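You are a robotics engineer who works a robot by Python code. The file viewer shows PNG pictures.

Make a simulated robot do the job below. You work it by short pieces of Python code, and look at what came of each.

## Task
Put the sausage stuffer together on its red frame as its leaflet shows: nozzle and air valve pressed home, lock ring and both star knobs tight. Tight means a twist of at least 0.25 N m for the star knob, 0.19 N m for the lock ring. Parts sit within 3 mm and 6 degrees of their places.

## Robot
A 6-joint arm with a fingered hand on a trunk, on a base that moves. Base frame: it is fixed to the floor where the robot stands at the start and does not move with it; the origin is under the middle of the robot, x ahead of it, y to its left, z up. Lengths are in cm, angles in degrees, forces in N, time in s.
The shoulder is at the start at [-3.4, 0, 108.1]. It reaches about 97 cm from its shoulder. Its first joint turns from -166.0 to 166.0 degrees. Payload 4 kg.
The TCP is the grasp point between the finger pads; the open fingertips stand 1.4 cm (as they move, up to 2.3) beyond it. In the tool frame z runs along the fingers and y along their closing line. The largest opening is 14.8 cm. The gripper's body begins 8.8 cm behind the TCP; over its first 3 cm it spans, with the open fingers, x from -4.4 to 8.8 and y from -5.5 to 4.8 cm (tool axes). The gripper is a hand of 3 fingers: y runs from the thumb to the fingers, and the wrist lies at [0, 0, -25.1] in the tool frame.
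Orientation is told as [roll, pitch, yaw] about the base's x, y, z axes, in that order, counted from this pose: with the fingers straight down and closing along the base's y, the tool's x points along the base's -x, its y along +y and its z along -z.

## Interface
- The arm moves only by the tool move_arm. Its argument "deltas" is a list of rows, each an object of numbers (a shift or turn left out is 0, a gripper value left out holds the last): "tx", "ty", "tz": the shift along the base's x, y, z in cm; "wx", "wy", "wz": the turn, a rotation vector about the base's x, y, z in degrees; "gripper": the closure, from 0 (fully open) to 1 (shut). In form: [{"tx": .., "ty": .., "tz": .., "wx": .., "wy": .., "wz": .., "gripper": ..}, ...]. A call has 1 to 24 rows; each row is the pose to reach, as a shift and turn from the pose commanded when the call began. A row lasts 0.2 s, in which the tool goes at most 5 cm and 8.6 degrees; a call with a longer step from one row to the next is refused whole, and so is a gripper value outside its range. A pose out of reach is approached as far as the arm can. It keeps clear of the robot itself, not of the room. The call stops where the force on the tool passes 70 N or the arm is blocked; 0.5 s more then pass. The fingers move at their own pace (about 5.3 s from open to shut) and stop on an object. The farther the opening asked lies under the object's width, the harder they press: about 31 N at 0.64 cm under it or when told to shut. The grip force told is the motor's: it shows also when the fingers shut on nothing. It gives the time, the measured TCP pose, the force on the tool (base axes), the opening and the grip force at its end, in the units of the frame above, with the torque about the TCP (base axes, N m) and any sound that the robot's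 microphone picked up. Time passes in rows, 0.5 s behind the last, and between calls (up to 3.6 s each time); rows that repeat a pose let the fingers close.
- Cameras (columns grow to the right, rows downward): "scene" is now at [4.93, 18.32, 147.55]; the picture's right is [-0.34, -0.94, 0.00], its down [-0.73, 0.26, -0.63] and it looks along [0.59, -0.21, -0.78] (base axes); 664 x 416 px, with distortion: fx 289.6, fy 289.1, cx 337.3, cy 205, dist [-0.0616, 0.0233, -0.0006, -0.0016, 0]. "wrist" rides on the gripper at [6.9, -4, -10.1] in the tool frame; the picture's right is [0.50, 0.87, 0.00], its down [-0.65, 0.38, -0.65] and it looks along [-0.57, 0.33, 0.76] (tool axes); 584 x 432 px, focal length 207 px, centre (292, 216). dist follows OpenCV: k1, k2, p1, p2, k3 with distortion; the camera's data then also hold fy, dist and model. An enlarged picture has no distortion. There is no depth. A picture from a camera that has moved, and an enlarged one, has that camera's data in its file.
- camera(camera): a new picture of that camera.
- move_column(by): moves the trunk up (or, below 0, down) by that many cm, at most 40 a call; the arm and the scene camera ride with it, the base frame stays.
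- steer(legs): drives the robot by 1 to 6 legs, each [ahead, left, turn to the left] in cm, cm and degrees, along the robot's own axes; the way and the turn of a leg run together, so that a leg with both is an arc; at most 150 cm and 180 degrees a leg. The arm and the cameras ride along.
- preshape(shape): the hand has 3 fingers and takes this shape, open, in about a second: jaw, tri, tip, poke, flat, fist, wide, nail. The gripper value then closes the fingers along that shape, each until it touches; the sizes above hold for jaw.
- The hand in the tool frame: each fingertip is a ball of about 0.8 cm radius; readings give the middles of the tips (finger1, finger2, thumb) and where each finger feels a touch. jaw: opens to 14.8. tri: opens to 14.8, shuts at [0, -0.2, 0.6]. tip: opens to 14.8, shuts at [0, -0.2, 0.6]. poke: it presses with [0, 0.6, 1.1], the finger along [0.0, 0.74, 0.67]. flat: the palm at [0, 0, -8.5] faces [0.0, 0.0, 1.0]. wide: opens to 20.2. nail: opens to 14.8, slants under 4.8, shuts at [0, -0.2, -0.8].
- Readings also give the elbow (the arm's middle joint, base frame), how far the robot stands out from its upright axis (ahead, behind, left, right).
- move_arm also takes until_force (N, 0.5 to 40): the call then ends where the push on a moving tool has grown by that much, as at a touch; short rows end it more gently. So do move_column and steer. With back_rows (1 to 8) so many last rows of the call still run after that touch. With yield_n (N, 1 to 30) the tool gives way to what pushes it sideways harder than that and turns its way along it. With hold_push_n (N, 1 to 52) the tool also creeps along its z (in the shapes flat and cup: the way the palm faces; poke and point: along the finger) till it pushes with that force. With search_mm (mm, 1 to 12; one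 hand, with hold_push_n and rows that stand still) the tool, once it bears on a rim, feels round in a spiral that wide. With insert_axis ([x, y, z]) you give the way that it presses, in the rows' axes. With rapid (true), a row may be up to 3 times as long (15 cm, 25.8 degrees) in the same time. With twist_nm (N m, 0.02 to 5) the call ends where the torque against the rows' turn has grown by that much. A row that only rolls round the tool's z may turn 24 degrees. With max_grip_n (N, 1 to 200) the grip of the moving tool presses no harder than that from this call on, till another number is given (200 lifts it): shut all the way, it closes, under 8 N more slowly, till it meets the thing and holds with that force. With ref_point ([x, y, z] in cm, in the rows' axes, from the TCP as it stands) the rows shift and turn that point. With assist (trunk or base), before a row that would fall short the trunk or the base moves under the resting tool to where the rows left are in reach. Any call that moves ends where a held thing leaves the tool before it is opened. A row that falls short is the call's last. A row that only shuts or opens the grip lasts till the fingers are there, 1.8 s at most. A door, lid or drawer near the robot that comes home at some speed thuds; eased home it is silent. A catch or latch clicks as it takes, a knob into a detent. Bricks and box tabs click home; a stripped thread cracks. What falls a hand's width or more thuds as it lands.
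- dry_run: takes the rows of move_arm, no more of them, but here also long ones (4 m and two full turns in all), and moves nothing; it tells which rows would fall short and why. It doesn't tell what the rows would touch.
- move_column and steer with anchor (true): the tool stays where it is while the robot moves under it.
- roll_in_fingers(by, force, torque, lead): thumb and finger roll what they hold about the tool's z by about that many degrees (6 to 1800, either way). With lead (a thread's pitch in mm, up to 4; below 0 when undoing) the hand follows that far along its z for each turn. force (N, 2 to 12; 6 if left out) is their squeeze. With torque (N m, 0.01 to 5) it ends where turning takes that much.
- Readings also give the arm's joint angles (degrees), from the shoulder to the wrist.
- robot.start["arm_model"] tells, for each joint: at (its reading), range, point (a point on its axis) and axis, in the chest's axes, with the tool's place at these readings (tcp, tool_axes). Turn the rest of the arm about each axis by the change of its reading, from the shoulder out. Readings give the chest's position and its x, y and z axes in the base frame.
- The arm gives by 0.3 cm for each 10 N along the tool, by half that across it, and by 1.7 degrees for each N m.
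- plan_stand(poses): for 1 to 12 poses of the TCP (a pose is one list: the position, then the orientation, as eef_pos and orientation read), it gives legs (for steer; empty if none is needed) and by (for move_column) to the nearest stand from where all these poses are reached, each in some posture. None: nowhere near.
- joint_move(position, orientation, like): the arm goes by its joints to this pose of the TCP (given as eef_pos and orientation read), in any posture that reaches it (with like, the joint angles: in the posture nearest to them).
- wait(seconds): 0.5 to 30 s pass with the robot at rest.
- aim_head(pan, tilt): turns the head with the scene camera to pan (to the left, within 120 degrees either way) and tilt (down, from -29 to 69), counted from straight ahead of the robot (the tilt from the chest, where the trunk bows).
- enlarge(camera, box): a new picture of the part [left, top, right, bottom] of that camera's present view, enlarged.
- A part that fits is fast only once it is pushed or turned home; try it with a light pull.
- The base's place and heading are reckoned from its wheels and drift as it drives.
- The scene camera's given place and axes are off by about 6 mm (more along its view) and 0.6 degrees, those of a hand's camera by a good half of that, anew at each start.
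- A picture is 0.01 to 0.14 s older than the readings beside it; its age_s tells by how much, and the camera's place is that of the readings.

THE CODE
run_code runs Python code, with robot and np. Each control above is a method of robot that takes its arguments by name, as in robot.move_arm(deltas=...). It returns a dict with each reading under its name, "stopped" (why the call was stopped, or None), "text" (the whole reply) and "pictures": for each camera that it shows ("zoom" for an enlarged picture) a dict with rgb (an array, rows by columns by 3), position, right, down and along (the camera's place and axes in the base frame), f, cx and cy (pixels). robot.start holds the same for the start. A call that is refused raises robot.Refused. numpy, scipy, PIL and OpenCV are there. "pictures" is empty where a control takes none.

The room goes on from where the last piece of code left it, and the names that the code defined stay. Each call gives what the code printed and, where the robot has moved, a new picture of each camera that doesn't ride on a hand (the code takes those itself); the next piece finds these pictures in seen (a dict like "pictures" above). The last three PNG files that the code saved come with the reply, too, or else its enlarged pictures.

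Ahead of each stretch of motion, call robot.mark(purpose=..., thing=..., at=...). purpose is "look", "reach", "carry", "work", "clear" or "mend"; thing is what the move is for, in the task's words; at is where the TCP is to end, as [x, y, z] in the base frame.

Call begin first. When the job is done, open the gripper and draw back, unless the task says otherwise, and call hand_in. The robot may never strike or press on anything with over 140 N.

Request:
begin()

```text
The code runs in /workdir/runs/start0.
t: 0.0
eef_pos: [30.19, -16.62, 128.61]
orientation: [0.0, -0.1, 0.1]
contact_force: [-0.7, 0.4, -0.2]
ft_torque: [0.04, -0.03, 0.02]
grip_width: 14.79
finger_force: 0.0
shape: jaw
fingertips: [[7.1, 4.14, 0.62], [-7.09, 4.09, 0.53], [0.01, -8.24, 0.56]]
joint angles: [32.9, -8.4, 0.0, 83.0, 5.2, 97.3, -121.9]
elbow: [1.63, 0.87, 145.46]
trunk travel left (down, up): [-23.4, 8.3]
robot x, y, heading: [-0.29, -0.1, -0.0]
stands out: [38.6, 30.0, 35.4, 26.0]
chest position: [-6.3, -0.05, 108.6]
chest axes: [[0.9864, 0.0, -0.1643], [0.0, 1.0, 0.0], [0.1643, 0.0, 0.9864]]
head pan, tilt: [-19.7, 51.3]
at 0 s; pictures: scene
```

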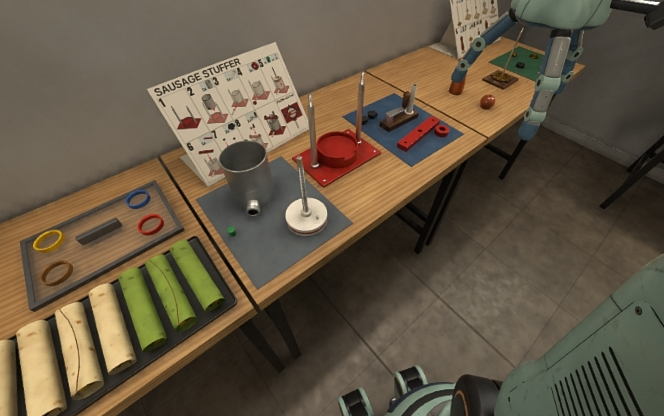

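```python
from PIL import Image
import json
print({k:v for k,v in robot.start.items() if k not in('pictures',)})
def save(p,name,scale=1):
    im=Image.fromarray(p['rgb'])
    if scale!=1: im=im.resize((int(im.width*scale),int(im.height*scale)),Image.LANCZOS)
    im.save(name)
r=robot.enlarge(camera='scene',box=[140,35,320,190]);z=r['pictures']['zoom'];print(r['text']);print({k:v for k,v in z.items() if k!='rgb'},z['rgb'].shape);save(z,'a.png')
r=robot.enlarge(camera='scene',box=[190,125,360,290]);save(r['pictures']['zoom'],'b.png')
r=robot.enlarge(camera='scene',box=[285,60,470,190]);save(r['pictures']['zoom'],'c.png')
```

```text
{'stopped': None, 'text': 't: 0.0\neef_pos: [30.19, -16.62, 128.61]\norientation: [0.0, -0.1, 0.1]\ncontact_force: [-0.7, 0.4, -0.2]\nft_torque: [0.04, -0.03, 0.02]\ngrip_width: 14.79\nfinger_force: 0.0\nshape: jaw\nfingertips: [[7.1, 4.14, 0.62], [-7.09, 4.09, 0.53], [0.01, -8.24, 0.56]]\njoint angles: [32.9, -8.4, 0.0, 83.0, 5.2, 97.3, -121.9]\nelbow: [1.63, 0.87, 145.46]\ntrunk travel left (down, up): [-23.4, 8.3]\nrobot x, y, heading: [-0.29, -0.1, -0.0]\nstands out: [38.6, 30.0, 35.4, 26.0]\nchest position: [-6.3, -0.05, 108.6]\nchest axes: [[0.9864, 0.0, -0.1643], [0.0, 1.0, 0.0], [0.1643, 0.0, 0.9864]]\nhead pan, tilt: [-19.7, 51.3]', 't': 0.0, 'eef_pos': [30.19, -16.62, 128.61], 'orientation': [0.0, -0.1, 0.1], 'contact_force': [-0.7, 0.4, -0.2], 'ft_torque': [0.04, -0.03, 0.02], 'grip_width': 14.79, 'finger_force': 0.0, 'shape': 'jaw', 'fingertips': [[7.1, 4.14, 0.62], [-7.09, 4.09, 0.53], [0.01, -8.24, 0.56]], 'joint angles': [32.9, -8.4, 0.0, 83.0, 5.2, 97.3, -121.9], 'elbow': [1.63, 0.87, 145.46], 'trunk travel left (down, up)': [-23.4, 8.3], 'robot x, y, heading': [-0.29, -0.1, -0.0], 'stands out': [38.6, 30.0, 35.4, 26.0], 'chest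 position': [-6.3, -0.05, 108.6], 'chest axes': [[0.9864, 0.0, -0.1643], [0.0, 1.0, 0.0], [0.1643, 0.0, 0.9864]], 'head pan, tilt': [-19.7, 51.3], 'arm_model': {'at': [32.88, -8.4, 0.0, 83.02, 5.17, 97.35, -121.86], 'range': [[-164.0, 164.0], [-84.0, 118.0], [0.0, 0.0], [2.0, 147.0], [-164.0, 164.0], [-115.0, 115.0], [-172.0, 172.0]], 'point': [[3.0, 0.0, -16.75], [3.0, 0.0, 0.0], [1.62, 0.89, 11.11], [1.57, 0.93, 37.59], [9.68, -4.32, 44.19], [28.71, -16.62, 50.42], [29.86, -16.62, 43.52]], 'axis': [[0.0, 0.0, -1.0], [0.5429, 0.8398, 0.0], [0.0, 0.0, 0.0], [0.5429, 0.8398, 0.0], [0.8097, -0.5235, 0.2651], [0.5206, 0.8493, 0.0869], [0.1649, -0.0002, -0.9863]], 'slides': [False, False, False, False, False, False, False], 'tcp': [32.84, -16.62, 25.7], 'tool_axes': [[-0.9863, -0.0001, -0.1649], [-0.0001, 1.0, -0.0002], [0.1649, -0.0002, -0.9863]]}}
2.58 times; it has an f, cx and cy of its own
{'position': array([  4.93,  18.32, 147.55]), 'right': array([-0.3368, -0.9416,  0.    ]), 'down': array([-0.7347,  0.2628, -0.6255]), 'along': array([ 0.5889, -0.2106, -0.7802]), 'f': 746.7, 'cx': 616.7, 'cy': 453.6, 'age_s': 0.066} (415, 664, 3)
at 0 s; pictures: a.png, b.png, c.png
```

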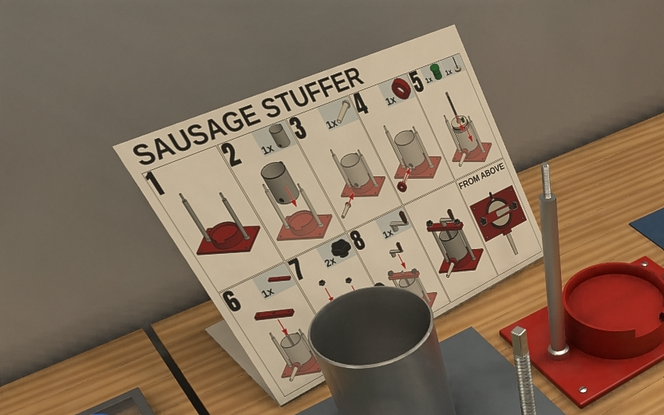

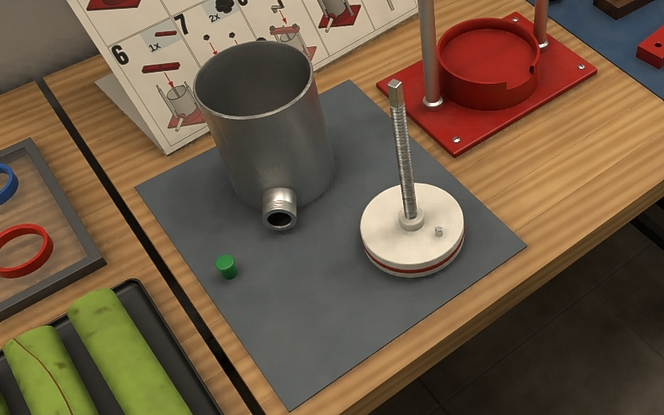

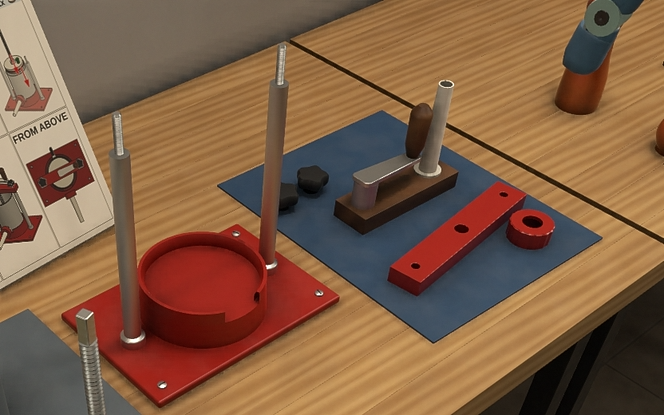

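```python
def zoom(box,cam='scene',name=None,scale=1):
    r=robot.enlarge(camera=cam,box=[float(b) for b in box]);z=r['pictures']['zoom']
    if name: save(z,name,scale)
    return z
zoom([155,70,235,135],name='a.png',scale=1.7)
zoom([220,50,300,115],name='b.png',scale=1.7)
zoom([235,95,315,150],name='c.png',scale=1.7)
```

```text
at 0 s; pictures: a.png, b.png, c.png
```

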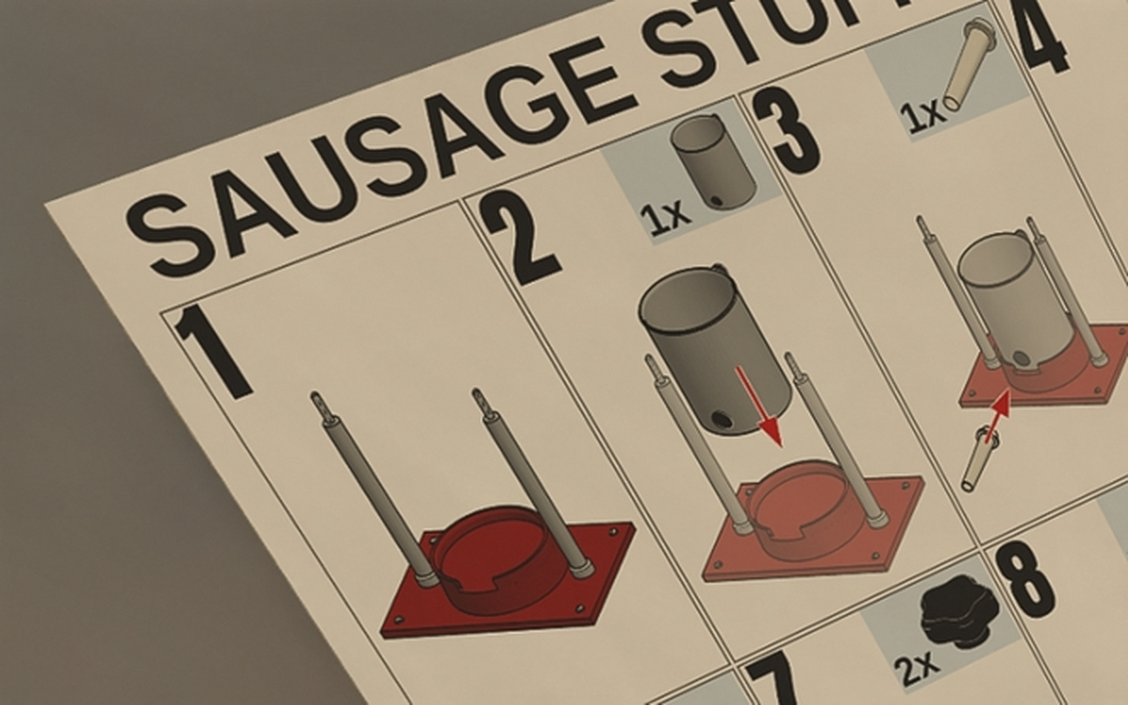

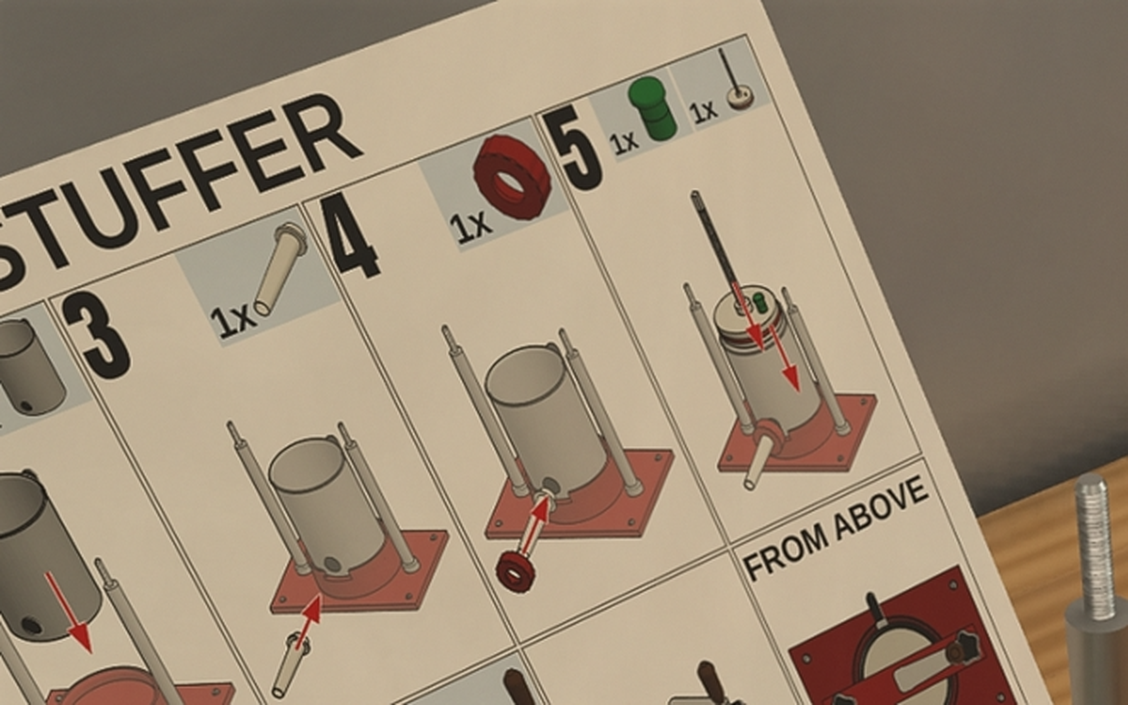

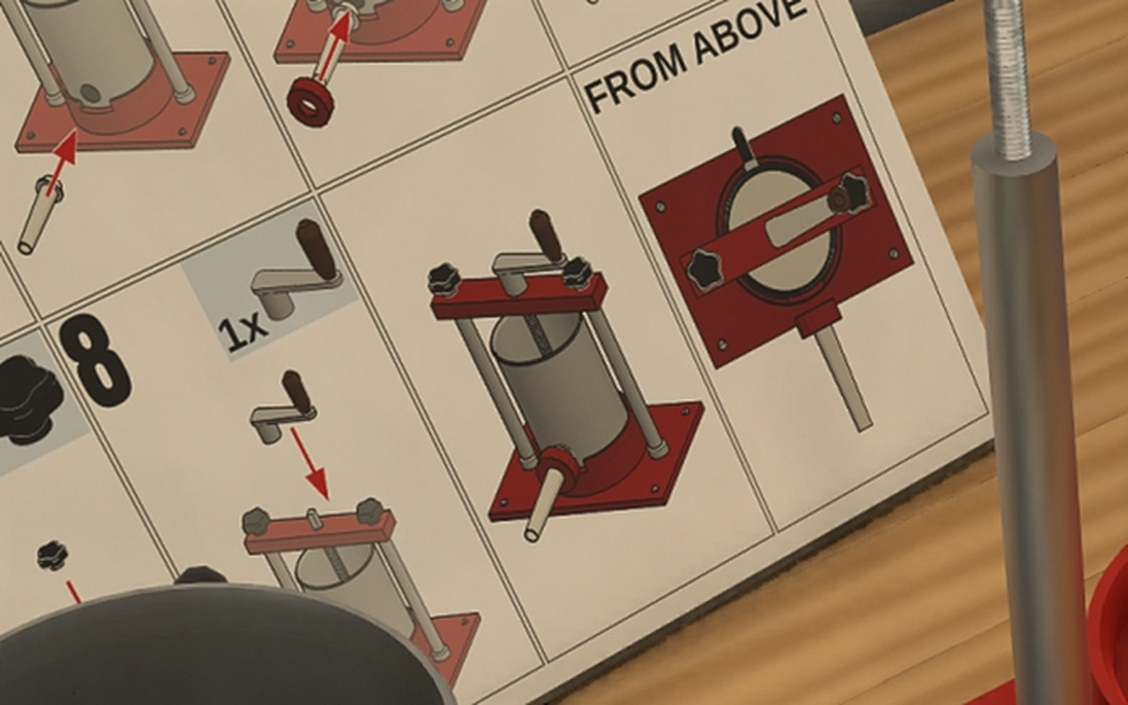

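```python
zoom([175,115,260,185],name='a.png',scale=1.7)
zoom([350,75,460,155],name='b.png',scale=1.7)
zoom([205,135,335,245],name='c.png',scale=1.7)
```

```text
at 0 s; pictures: a.png, b.png, c.png
```

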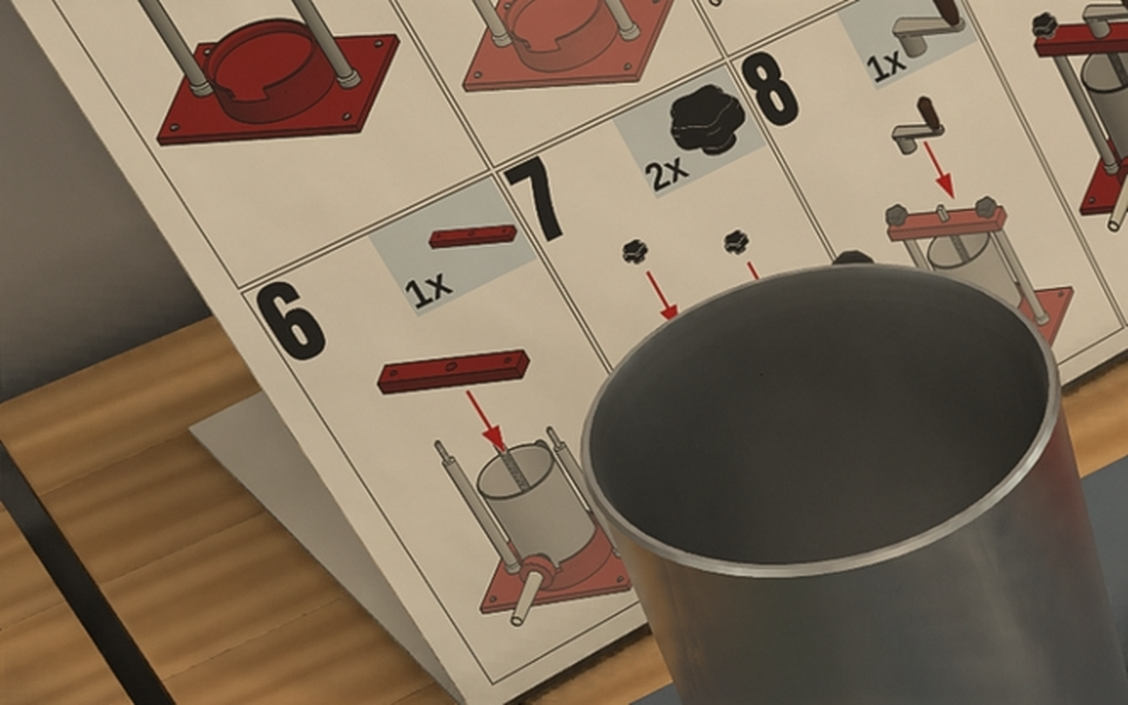

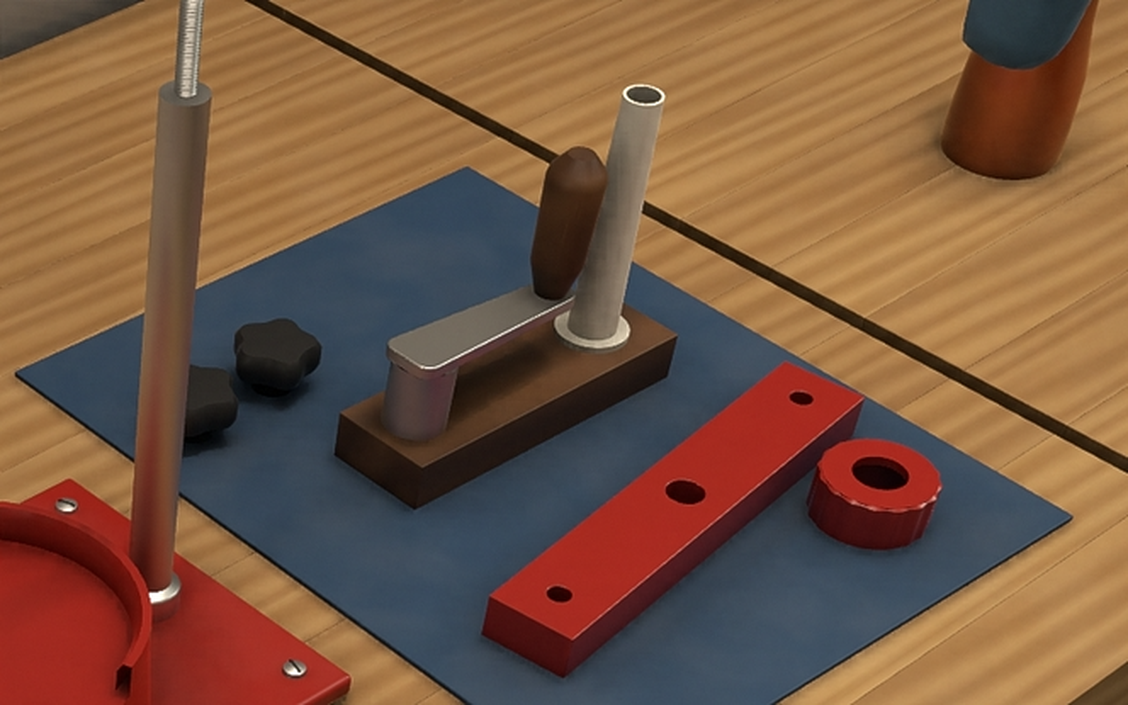

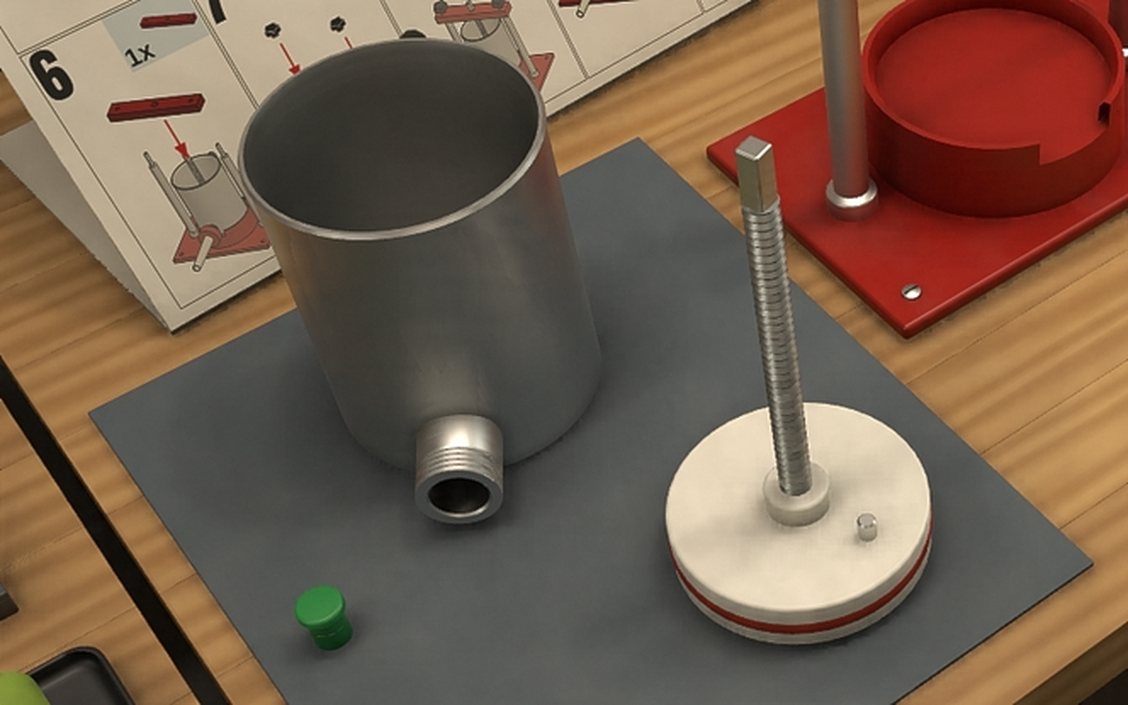

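```python
r=robot.camera(camera='wrist');w0=r['pictures']['wrist'];print(r['text']);print({k:v for k,v in w0.items() if k!='rgb'});save(w0,'a.png',2)
r=robot.camera(camera='scene');s0=r['pictures']['scene'];print(r['text']);print({k:v for k,v in s0.items() if k!='rgb'});save(s0,'b.png',2)
import os;print(os.listdir('.'))
```

```text
taken
{'position': array([ 23.43, -20.6 , 138.66]), 'right': array([-0.5011,  0.8654, -0.0015]), 'down': array([0.6543, 0.38  , 0.6538]), 'along': array([ 0.5664,  0.3266, -0.7566]), 'f': 206.6, 'cx': 292.0, 'cy': 216.0, 'age_s': 0.093}
taken
{'position': array([  4.93,  18.32, 147.55]), 'right': array([-0.3368, -0.9416,  0.    ]), 'down': array([-0.7347,  0.2628, -0.6255]), 'along': array([ 0.5889, -0.2106, -0.7802]), 'f': 289.6, 'cx': 337.3, 'cy': 205.0, 'fy': 289.1, 'dist': array([-0.0616,  0.0233, -0.0006, -0.0016,  0.    ]), 'model': 'radial', 'age_s': 0.066}
['now.json', '.link', '.new', 'a.png', '.mark', 'c.png', '.shown', 'printed.txt', 'pics', 'b.png']
at 0 s; pictures: a.png, b.png
```

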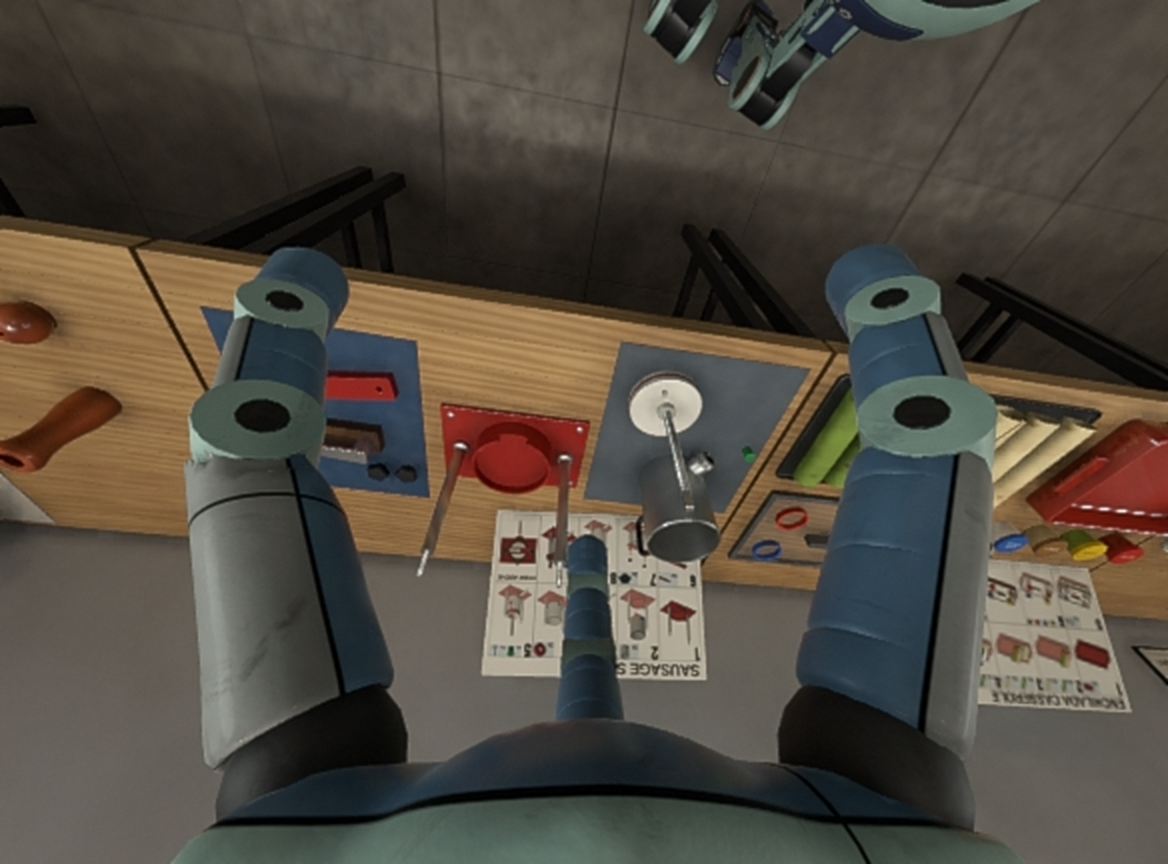

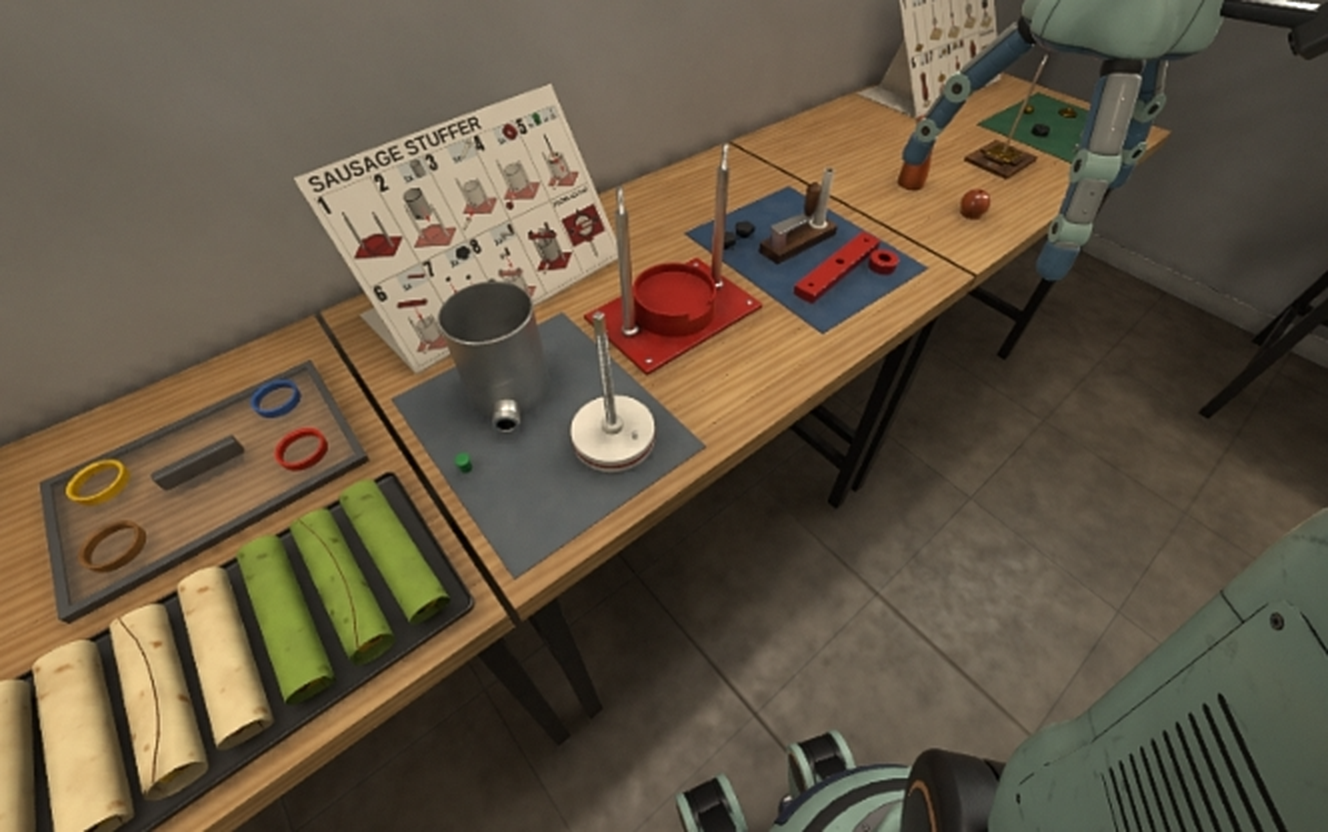

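```python
import cv2
from scipy.spatial.transform import Rotation as Rot
from scipy.optimize import least_squares
from PIL import ImageDraw
np.set_printoptions(precision=2,suppress=True)
def ray(p,u,v):
    if 'dist' in p:
        K=np.array([[p['f'],0,p['cx']],[0,p['fy'],p['cy']],[0,0,1]])
        x,y=cv2.undistortPoints(np.array([[[u,v]]],float),K,np.array(p['dist']))[0,0]
    else: x,y=(u-p['cx'])/p['f'],(v-p['cy'])/p['f']
    d=np.array(p['right'])*x+np.array(p['down'])*y+np.array(p['along'])
    return np.array(p['position']),d/np.linalg.norm(d)
def proj(p,X):
    X=np.atleast_2d(X)-p['position']
    c=np.stack([X@p['right'],X@p['down'],X@p['along']],1)
    if 'dist' in p:
        K=np.array([[p['f'],0,p['cx']],[0,p['fy'],p['cy']],[0,0,1]])
        return cv2.projectPoints(c,np.zeros(3),np.zeros(3),K,np.array(p['dist']))[0][:,0]
    return np.stack([p['cx']+p['f']*c[:,0]/c[:,2],p['cy']+p['f']*c[:,1]/c[:,2]],1)
def onz(p,u,v,z):
    o,d=ray(p,u,v);return o+d*(z-o[2])/d[2]
def tri(*obs):
    A=np.zeros((3,3));b=np.zeros(3);rs=[ray(*o) for o in obs]
    for o,d in rs:
        M=np.eye(3)-np.outer(d,d);A+=M;b+=M@o
    X=np.linalg.solve(A,b)
    return X,[round(float(np.linalg.norm(np.cross(X-o,d))),2) for o,d in rs]
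def show(p,name,scale=2,grid=50,pts=None,lines=None,crop=None):
    rgb=p['rgb'];x0=y0=0
    if crop: x0,y0,x1,y1=crop;rgb=rgb[y0:y1,x0:x1]
    im=Image.fromarray(rgb);im=im.resize((int(im.width*scale),int(im.height*scale)),Image.LANCZOS);d=ImageDraw.Draw(im)
    T=lambda u,v:((u-x0+0.5)*scale,(v-y0+0.5)*scale)
    if lines:
        for L in lines:
            q=proj(p,L);d.line([T(*a) for a in q],fill=(0,255,255),width=1)
    if pts is not None:
        for a in proj(p,pts):
            x,y=T(*a);d.line([x-4,y,x+4,y],fill=(0,255,0));d.line([x,y-4,x,y+4],fill=(0,255,0))
    im.save(name)
zs1=zoom([280,60,400,195]);show(zs1,'a.png')
zw1=zoom([200,190,310,295],'wrist');show(zw1,'b.png')
zw2=zoom([285,165,415,290],'wrist');show(zw2,'c.png')
print(zs1['rgb'].shape,zw1['rgb'].shape,zw1['f'])
```

```text
(415, 664, 3) (432, 584, 3) 850.2
at 0 s; pictures: a.png, b.png, c.png
```

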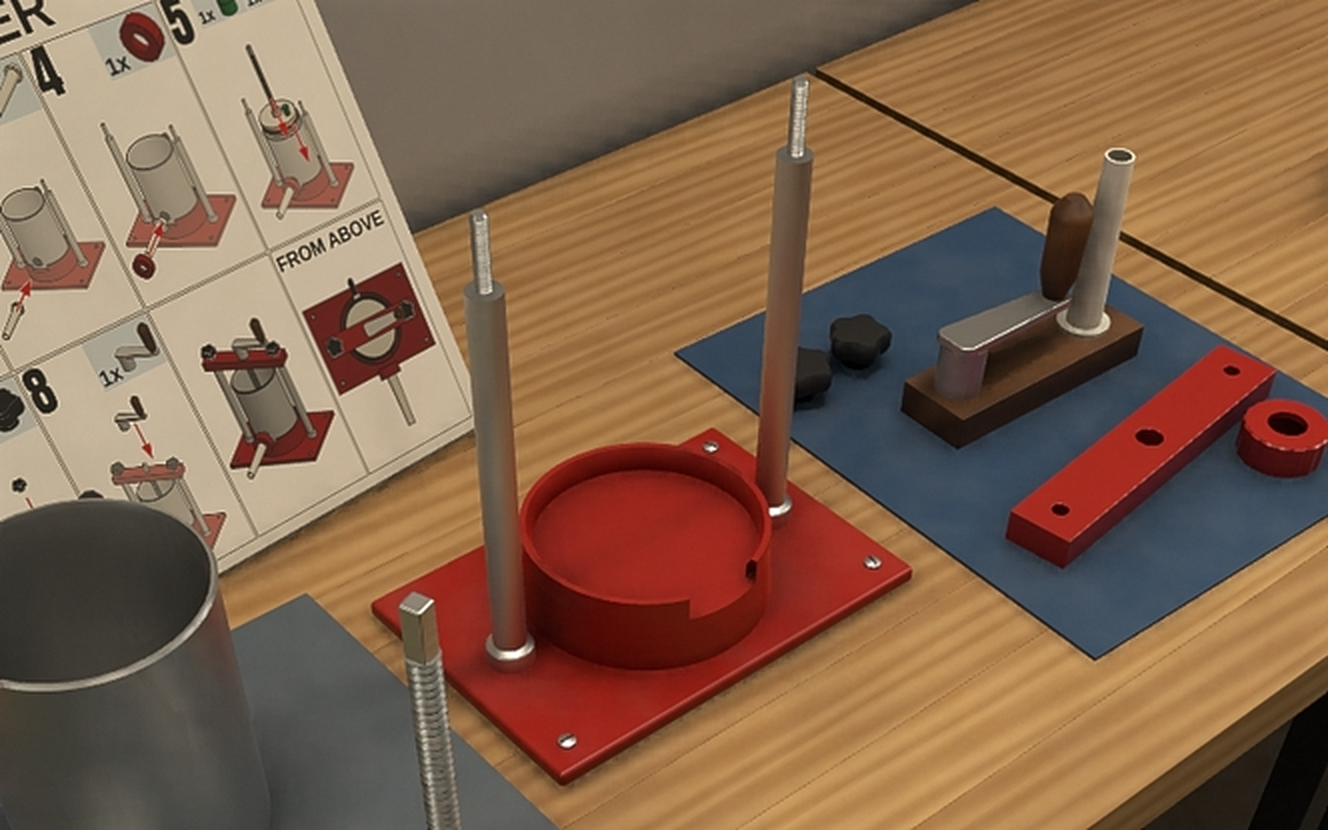

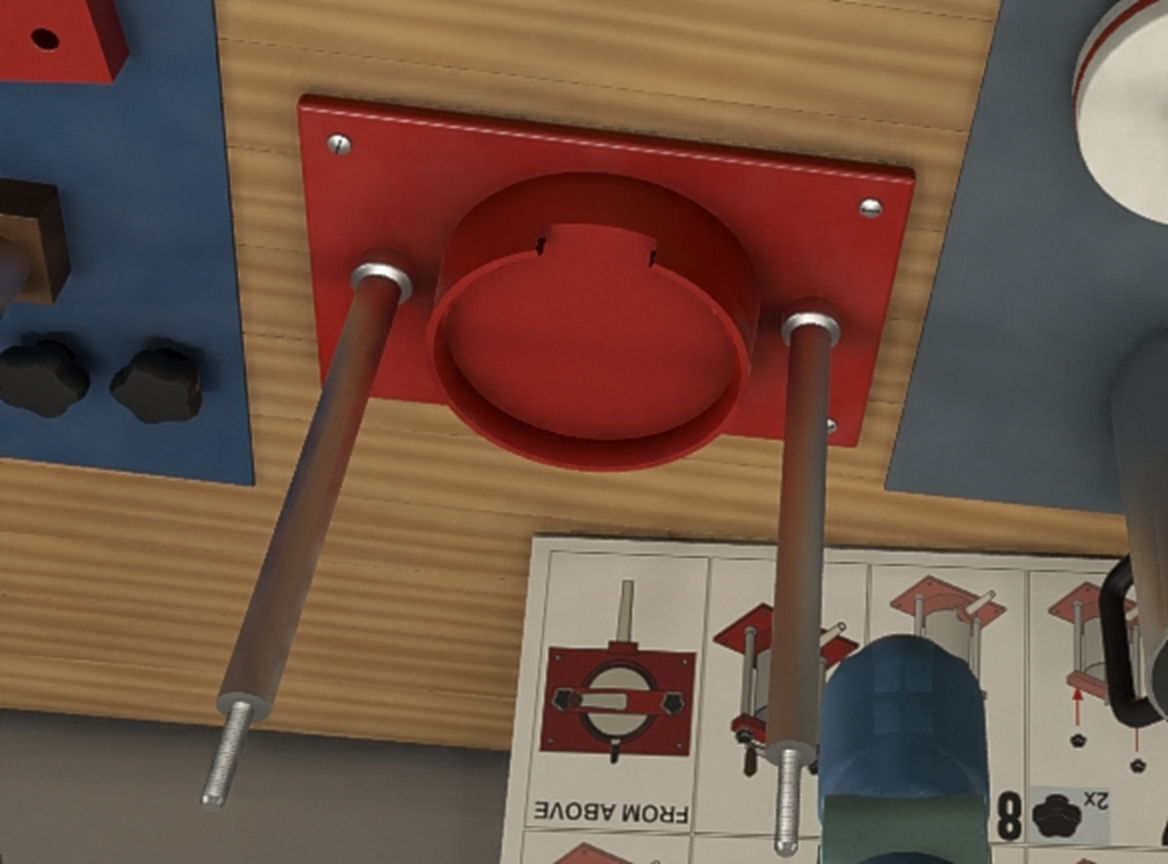

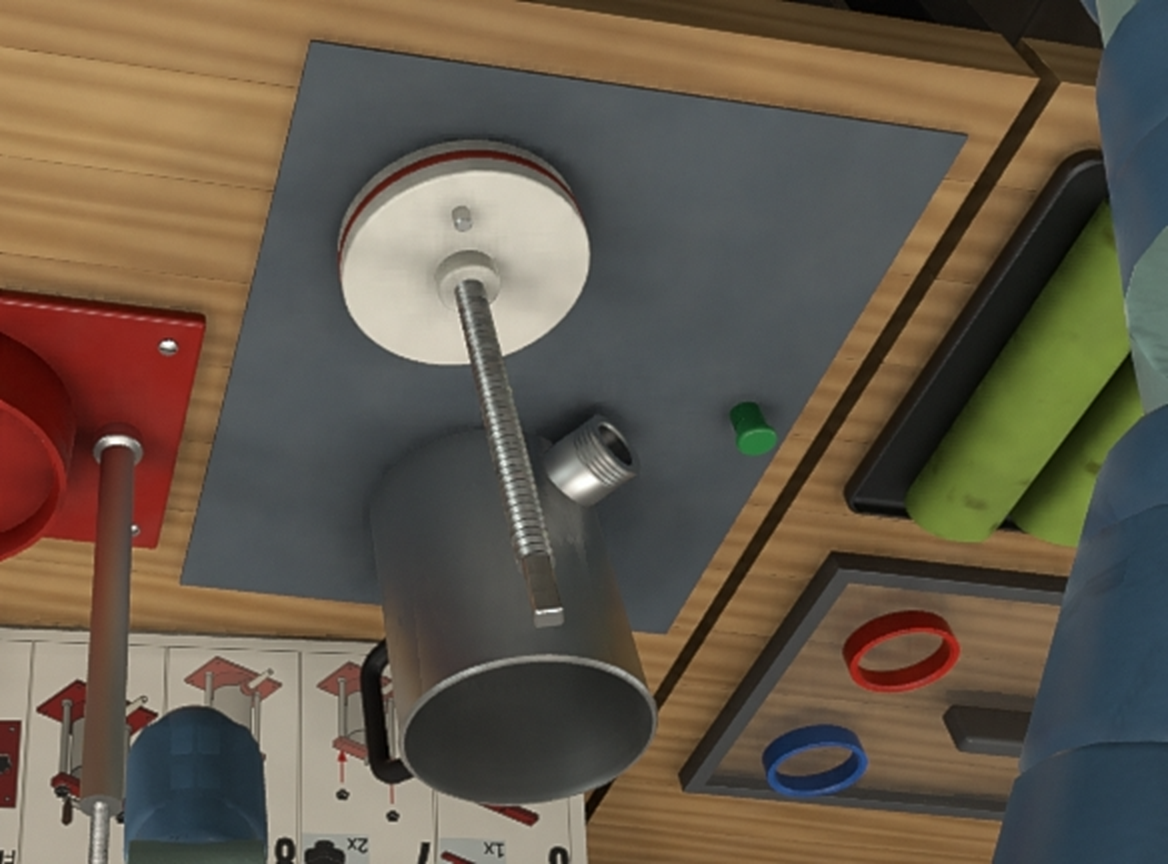

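```python
def show(p,name,scale=2,pts=None,lines=None,crop=None):
    rgb=p['rgb'];x0=y0=0
    if crop: x0,y0,x1,y1=crop;rgb=rgb[y0:y1,x0:x1]
    im=Image.fromarray(rgb);im=im.resize((int(im.width*scale),int(im.height*scale)),Image.LANCZOS);d=ImageDraw.Draw(im)
    T=lambda u,v:((u-x0)*scale,(v-y0)*scale)
    if lines:
        for L in lines:
            q=proj(p,L);d.line([T(*a) for a in q],fill=(0,255,255),width=1)
    if pts is not None:
        for a in proj(p,pts):
            x,y=T(*a);d.line([x-4,y,x+4,y],fill=(0,255,0));d.line([x,y-4,x,y+4],fill=(0,255,0))
    im.save(name)
def T2(*o): return tri(*[(p,u/2,v/2) for p,u,v in o])
print('screw FR',T2((zs1,872,562),(zw1,339,144)))
print('screw FL',T2((zs1,567,741),(zw1,870,207)))
print('post R top',T2((zs1,801,80),(zw1,212,801)))
print('post L top',T2((zs1,478,215),(zw1,786,850)))
print('post R sh',T2((zs1,795,154),(zw1,243,706)))
print('post L sh',T2((zs1,484,290),(zw1,790,753)))
print('mat R far-left',T2((zs1,675,354),(zw1,254,485)))
print('mat L far-right',T2((zs1,306,594),(zw1,886,489)))
print('bar hole',T2((zs1,1060,510),(zw1,45,39)))
print('knob2',T2((zs1,860,332),(zw1,42,383)))
print('rod top',T2((zs1,417,603),(zw2,549,617)))
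zs2=zoom([190,130,360,295]);show(zs2,'a.png')
zw3=zoom([95,145,225,255],'wrist');show(zw3,'b.png')
zs3=zoom([345,75,465,165]);show(zs3,'c.png')
```

```text
screw FR (array([ 71.6 , -18.54,  83.85]), [0.69, 0.69])
screw FL (array([63.56,  1.77, 84.35]), [0.47, 0.47])
post R top (array([ 76.24, -14.5 , 109.57]), [0.75, 0.75])
post L top (array([ 69.82,   2.52, 109.69]), [0.63, 0.63])
post R sh (array([ 76.42, -14.51, 106.  ]), [0.77, 0.77])
post L sh (array([ 69.91,   2.52, 106.15]), [0.58, 0.58])
mat R far-left (array([ 94.22, -15.3 ,  83.73]), [0.9, 0.9])
mat L far-right (array([79.14, 11.57, 84.04]), [0.53, 0.53])
bar hole (array([ 71.48, -29.96,  84.58]), [0.8, 0.8])
knob2 (array([ 89.51, -25.68,  85.82]), [0.8, 0.8])
rod top (array([ 51.25,  10.41, 106.45]), [0.39, 0.39])
at 0 s; pictures: a.png, b.png, c.png
```

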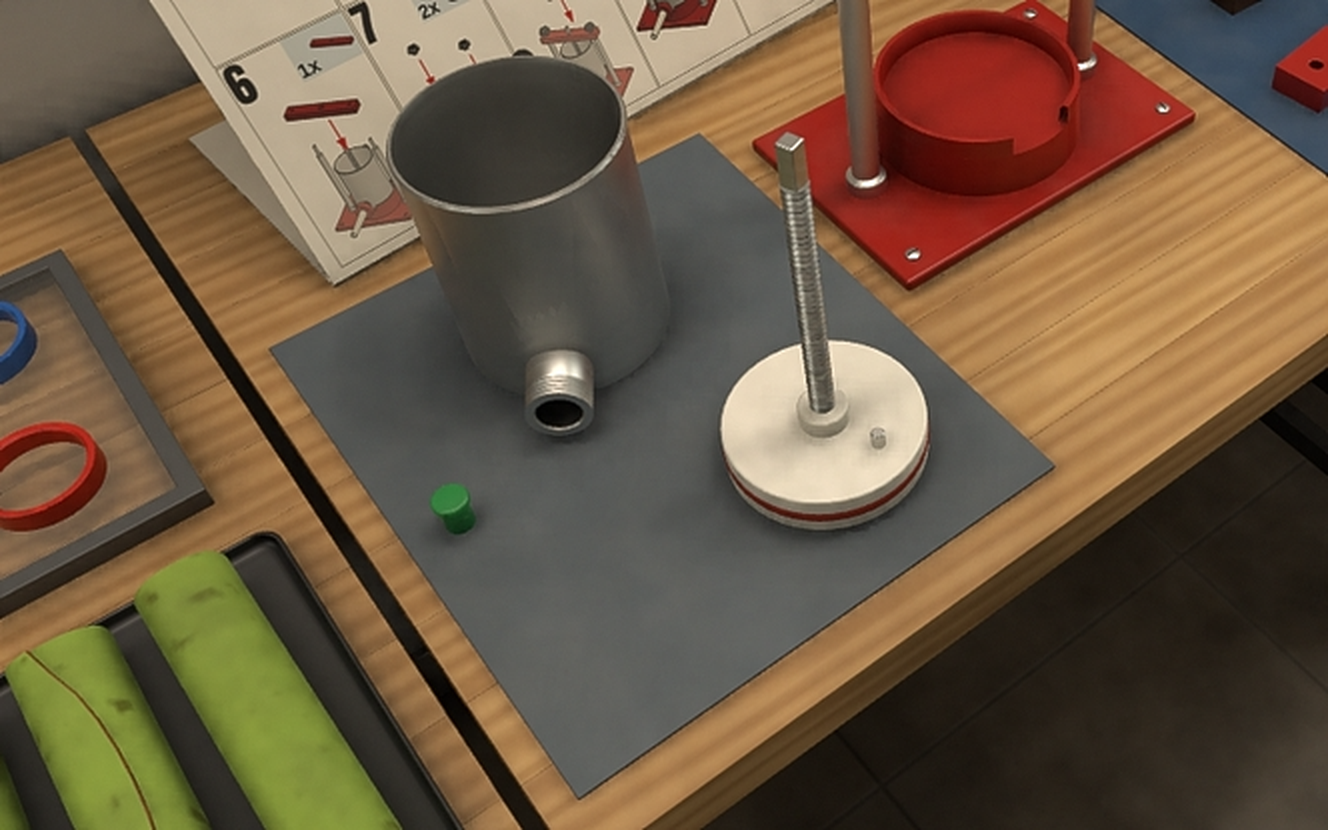

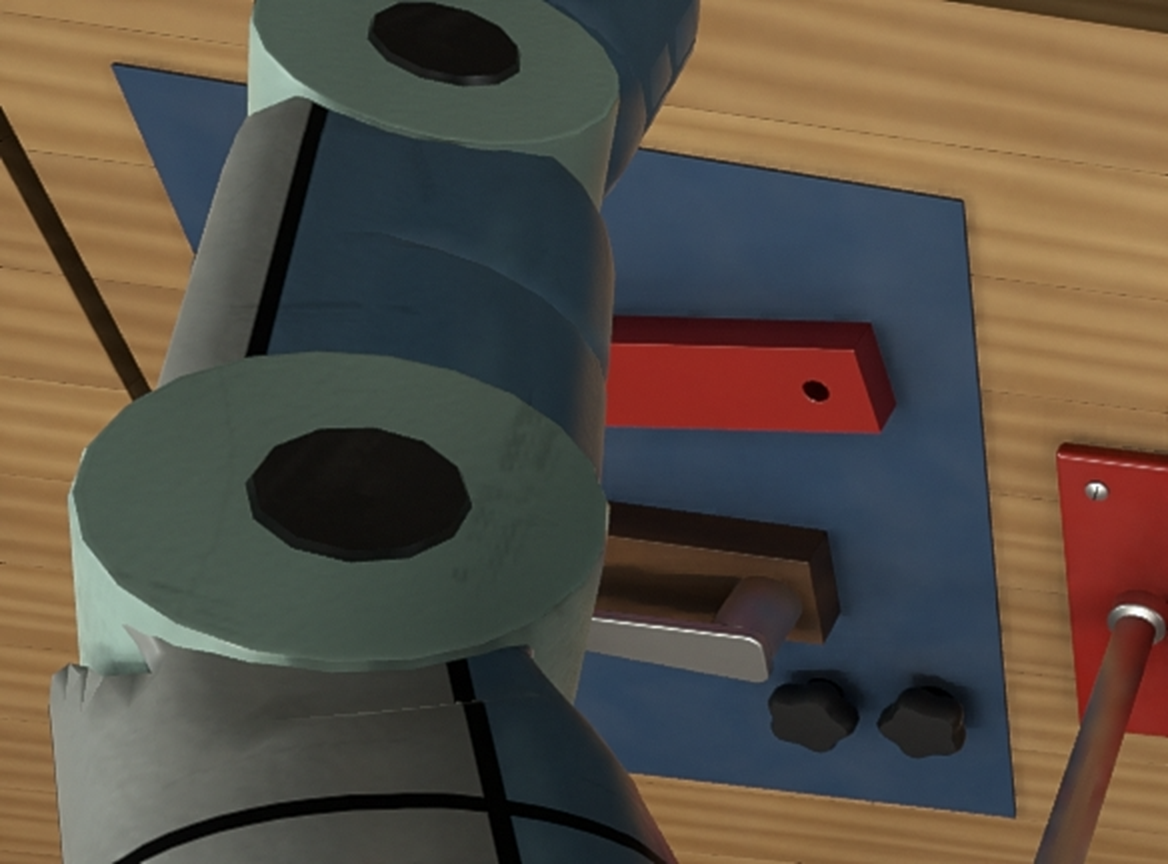

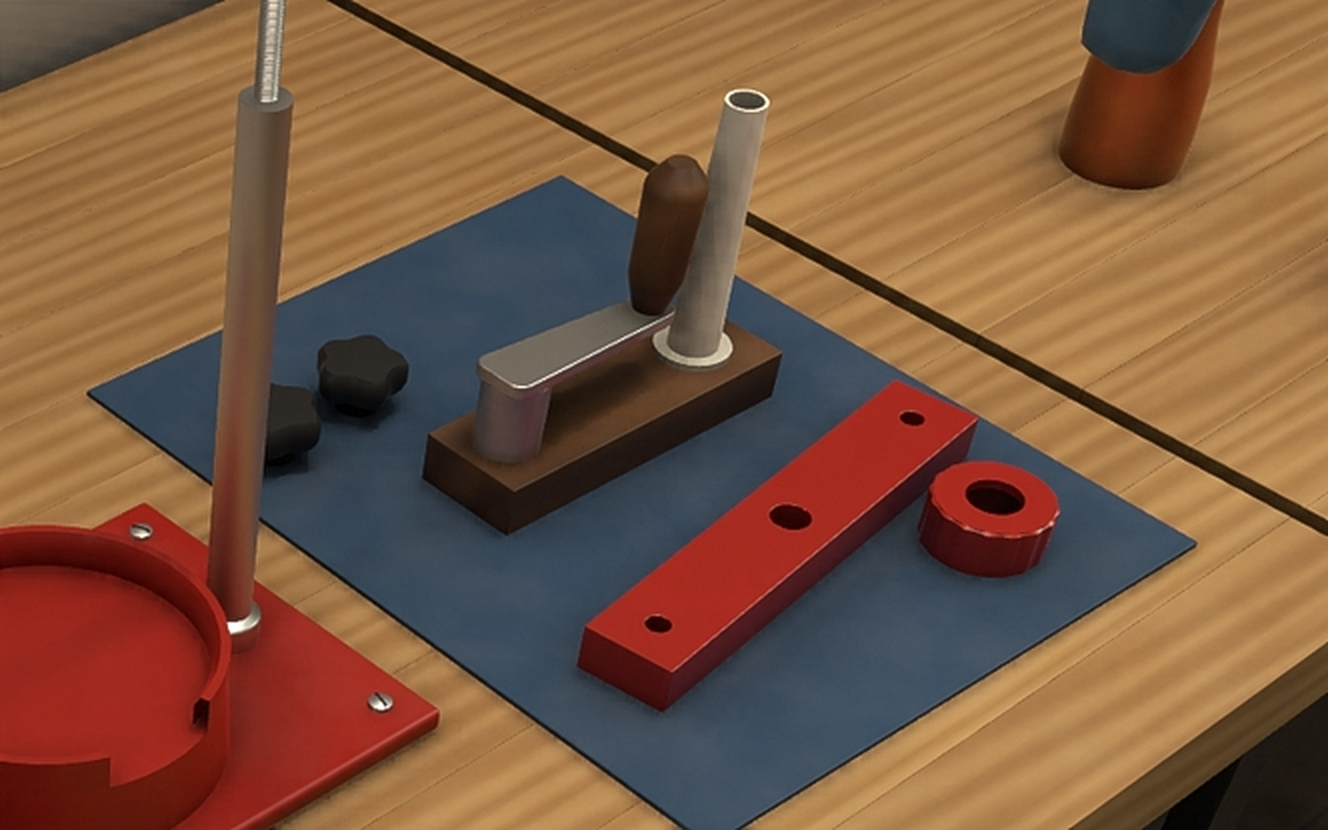

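```python
OBS=[]  # (pic, name, u, v)
def tag(p,cam,stand): p['cam']=cam;p['stand']=stand;return p
for p in (zs1,zs2,zs3,s0): tag(p,'scene',0)
for p in (zw1,zw2,zw3,w0): tag(p,'wrist',0)
def add(p,d,s=2):
    for k,(u,v) in d.items(): OBS.append((p,k,u/s,v/s))
add(zs1,dict(sFR=(872,562),sFL=(567,741),sBR=(711,447),pRt=(801,80),pLt=(478,215),pRs=(795,154),pLs=(484,290),mR_BL=(675,354),mL_BR=(306,594),mR_FL=(1095,658),mR_BR=(995,208),barL=(1060,510),rod=(417,603)))
add(zw1,dict(sFR=(339,144),sFL=(870,207),pRt=(212,801),pLt=(786,850),pRs=(243,706),pLs=(790,753),mR_BL=(254,485),mL_BR=(886,489),barL=(45,39)))
add(zw2,dict(rod=(549,617),mL_FR=(311,41),mL_FL=(968,134),mL_BL=(667,633),mL_BR=(181,584),sFL=(168,347),valve=(756,440),stem=(462,222)))
add(zs2,dict(rod=(789,142),mL_FR=(1054,466),mL_FL=(580,797),mL_BL=(271,349),mL_BR=(699,134),valve=(450,498),stem=(878,433),sFL=(913,254),sFR=(1162,107)))
add(zw3,dict(mR_FR=(112,64),mR_FL=(963,201),mR_BL=(1015,816),barL=(816,391),sFR=(1096,491)))
add(zs3,dict(mR_FR=(1196,543),mR_BL=(88,392),mR_BR=(562,176),barL=(658,624),sFR=(380,702),sBR=(141,531)))
CAL={'scene':np.zeros(6),'wrist':np.zeros(6)}
STAND={0:np.zeros(3)}   # true(world0) = Rz(yaw)*(reported-pivot)+pivot+d
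PIV=np.array([73.,-6,0])
def Rz(a): return Rot.from_euler('z',a,degrees=True).as_matrix()
def corr(p,cal=None,st=None):
    cal=CAL if cal is None else cal; st=STAND if st is None else st
    c=cal[p['cam']];R=np.stack([p['right'],p['down'],p['along']],1)
    pos=p['position']+R@c[:3];R=R@Rot.from_rotvec(np.radians(c[3:])).as_matrix()
    s=st[p['stand']];Q=Rz(s[2]);pos=Q@(pos-PIV)+PIV+[s[0],s[1],0];R=Q@R
    q=dict(p);q.update(position=pos,right=R[:,0],down=R[:,1],along=R[:,2]);return q
LM={}
def BA(verbose=True):
    from collections import Counter
    views={}
    for p,k,u,v in OBS: views.setdefault(k,set()).add(tuple(np.round(p['position']/3)))
    names=[k for k in views if len(views[k])>1 or k.startswith('m') or k.startswith('sB')]
    for k in names:
        if k not in LM:
            o=[(corr(p),u,v) for p,kk,u,v in OBS if kk==k]
            LM[k]=tri(*o)[0] if len(views[k])>1 else onz(*o[0],83.5)
    sts=[s for s in STAND if s!=0]
    x0=np.concatenate([CAL['scene'],CAL['wrist']]+[STAND[s] for s in sts]+[LM[k] for k in names])
    obs=[o for o in OBS if o[1] in names]
    def unpack(x):
        cal={'scene':x[:6],'wrist':x[6:12]};st={0:np.zeros(3)}
        for i,s in enumerate(sts): st[s]=x[12+3*i:15+3*i]
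        b=12+3*len(sts);return cal,st,{k:x[b+3*i:b+3*i+3] for i,k in enumerate(names)}
    def res(x):
        cal,st,L=unpack(x);r=[];cache={}
        for p,k,u,v in obs:
            if id(p) not in cache: cache[id(p)]=corr(p,cal,st)
            q=cache[id(p)];e=(proj(q,L[k])[0]-[u,v])/p['f'];dist=np.linalg.norm(L[k]-q['position'])
            r+=list(e/np.hypot(0.0008,0.03/dist))
        r+=list(cal['scene']/[.5,.5,.8,.5,.5,.5])+list(cal['wrist']/[.25,.25,.4,.3,.3,.3])
        for s in sts: r+=list(st[s]/[3,3,3])
        for grp in ([k for k in names if k.startswith('m')],[k for k in names if k in('sFR','sFL','sBR','sBL')],['pRt','pLt'],['pRs','pLs']):
            z=np.array([L[k][2] for k in grp]);r+=list((z-z.mean())/0.02)
        for a,b in(('pRt','pRs'),('pLt','pLs')): r+=list((L[a]-L[b])[:2]/0.02)
        return np.array(r)
    s=least_squares(res,x0,loss='soft_l1',f_scale=2);cal,st,L=unpack(s.x)
    CAL.update(cal);STAND.update(st);LM.update(L)
    sd=np.sqrt(np.diag(np.linalg.inv(s.jac.T@s.jac)))
    e=s.fun[:2*len(obs)].reshape(-1,2);print('rms',np.sqrt((e**2).mean()).round(2),'n',len(obs))
    print('scene',cal['scene'],sd[:6]);print('wrist',cal['wrist'],sd[6:12]);print('stand',st)
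    for o,ee in zip(obs,e):
        if np.abs(ee).max()>3: print('  outlier',o[0]['cam'],o[0]['position'],o[1],ee)
    if verbose:
        b=12+3*len(sts)
        for i,k in enumerate(names): print(k,L[k],sd[b+3*i:b+3*i+3])
BA()
```

```text
rms 0.26 n 50
scene [ 0.23 -0.08 -0.83  0.66 -0.08 -0.69] [0.45 0.34 0.58 0.15 0.22 0.24]
wrist [ 0.01  0.    0.25 -0.03 -0.15  0.21] [0.25 0.23 0.38 0.16 0.22 0.23]
stand {0: array([0., 0., 0.])}
sFR [ 71.31 -18.56  85.22] [0.86 0.38 0.87]
sFL [63.61  1.51 85.22] [0.74 0.42 0.87]
sBR [ 83.89 -13.75  85.22] [1.07 0.42 0.87]
pRt [ 76.97 -14.62 109.99] [0.91 0.37 0.53]
pLt [ 70.48   2.48 109.99] [0.81 0.43 0.53]
pRs [ 76.97 -14.62 106.5 ] [0.91 0.37 0.57]
pLs [ 70.48   2.47 106.5 ] [0.81 0.43 0.57]
mR_BL [ 94.83 -15.45  84.34] [1.26 0.45 0.89]
mL_BR [79.73 11.48 84.34] [1.01 0.57 0.89]
mR_FL [ 61.21 -27.13  84.34] [0.73 0.42 0.89]
mR_BR [104.29 -42.57  84.34] [1.44 0.7  0.89]
barL [ 70.81 -29.64  86.42] [0.88 0.46 0.86]
rod [ 51.6   10.26 106.74] [0.55 0.47 0.56]
mL_FR [46.47 -1.23 84.34] [0.51 0.36 0.89]
mL_FL [35.86 26.46 84.34] [0.43 0.69 0.89]
mL_BL [69.09 39.14 84.34] [0.87 0.92 0.89]
valve [53.24 29.96 86.5 ] [0.63 0.76 0.86]
stem [49.01  7.92 87.99] [0.54 0.45 0.82]
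mR_FR [ 70.7  -54.35  84.34] [0.91 0.79 0.89]
at 0 s; pictures: none, as the robot has not moved
```

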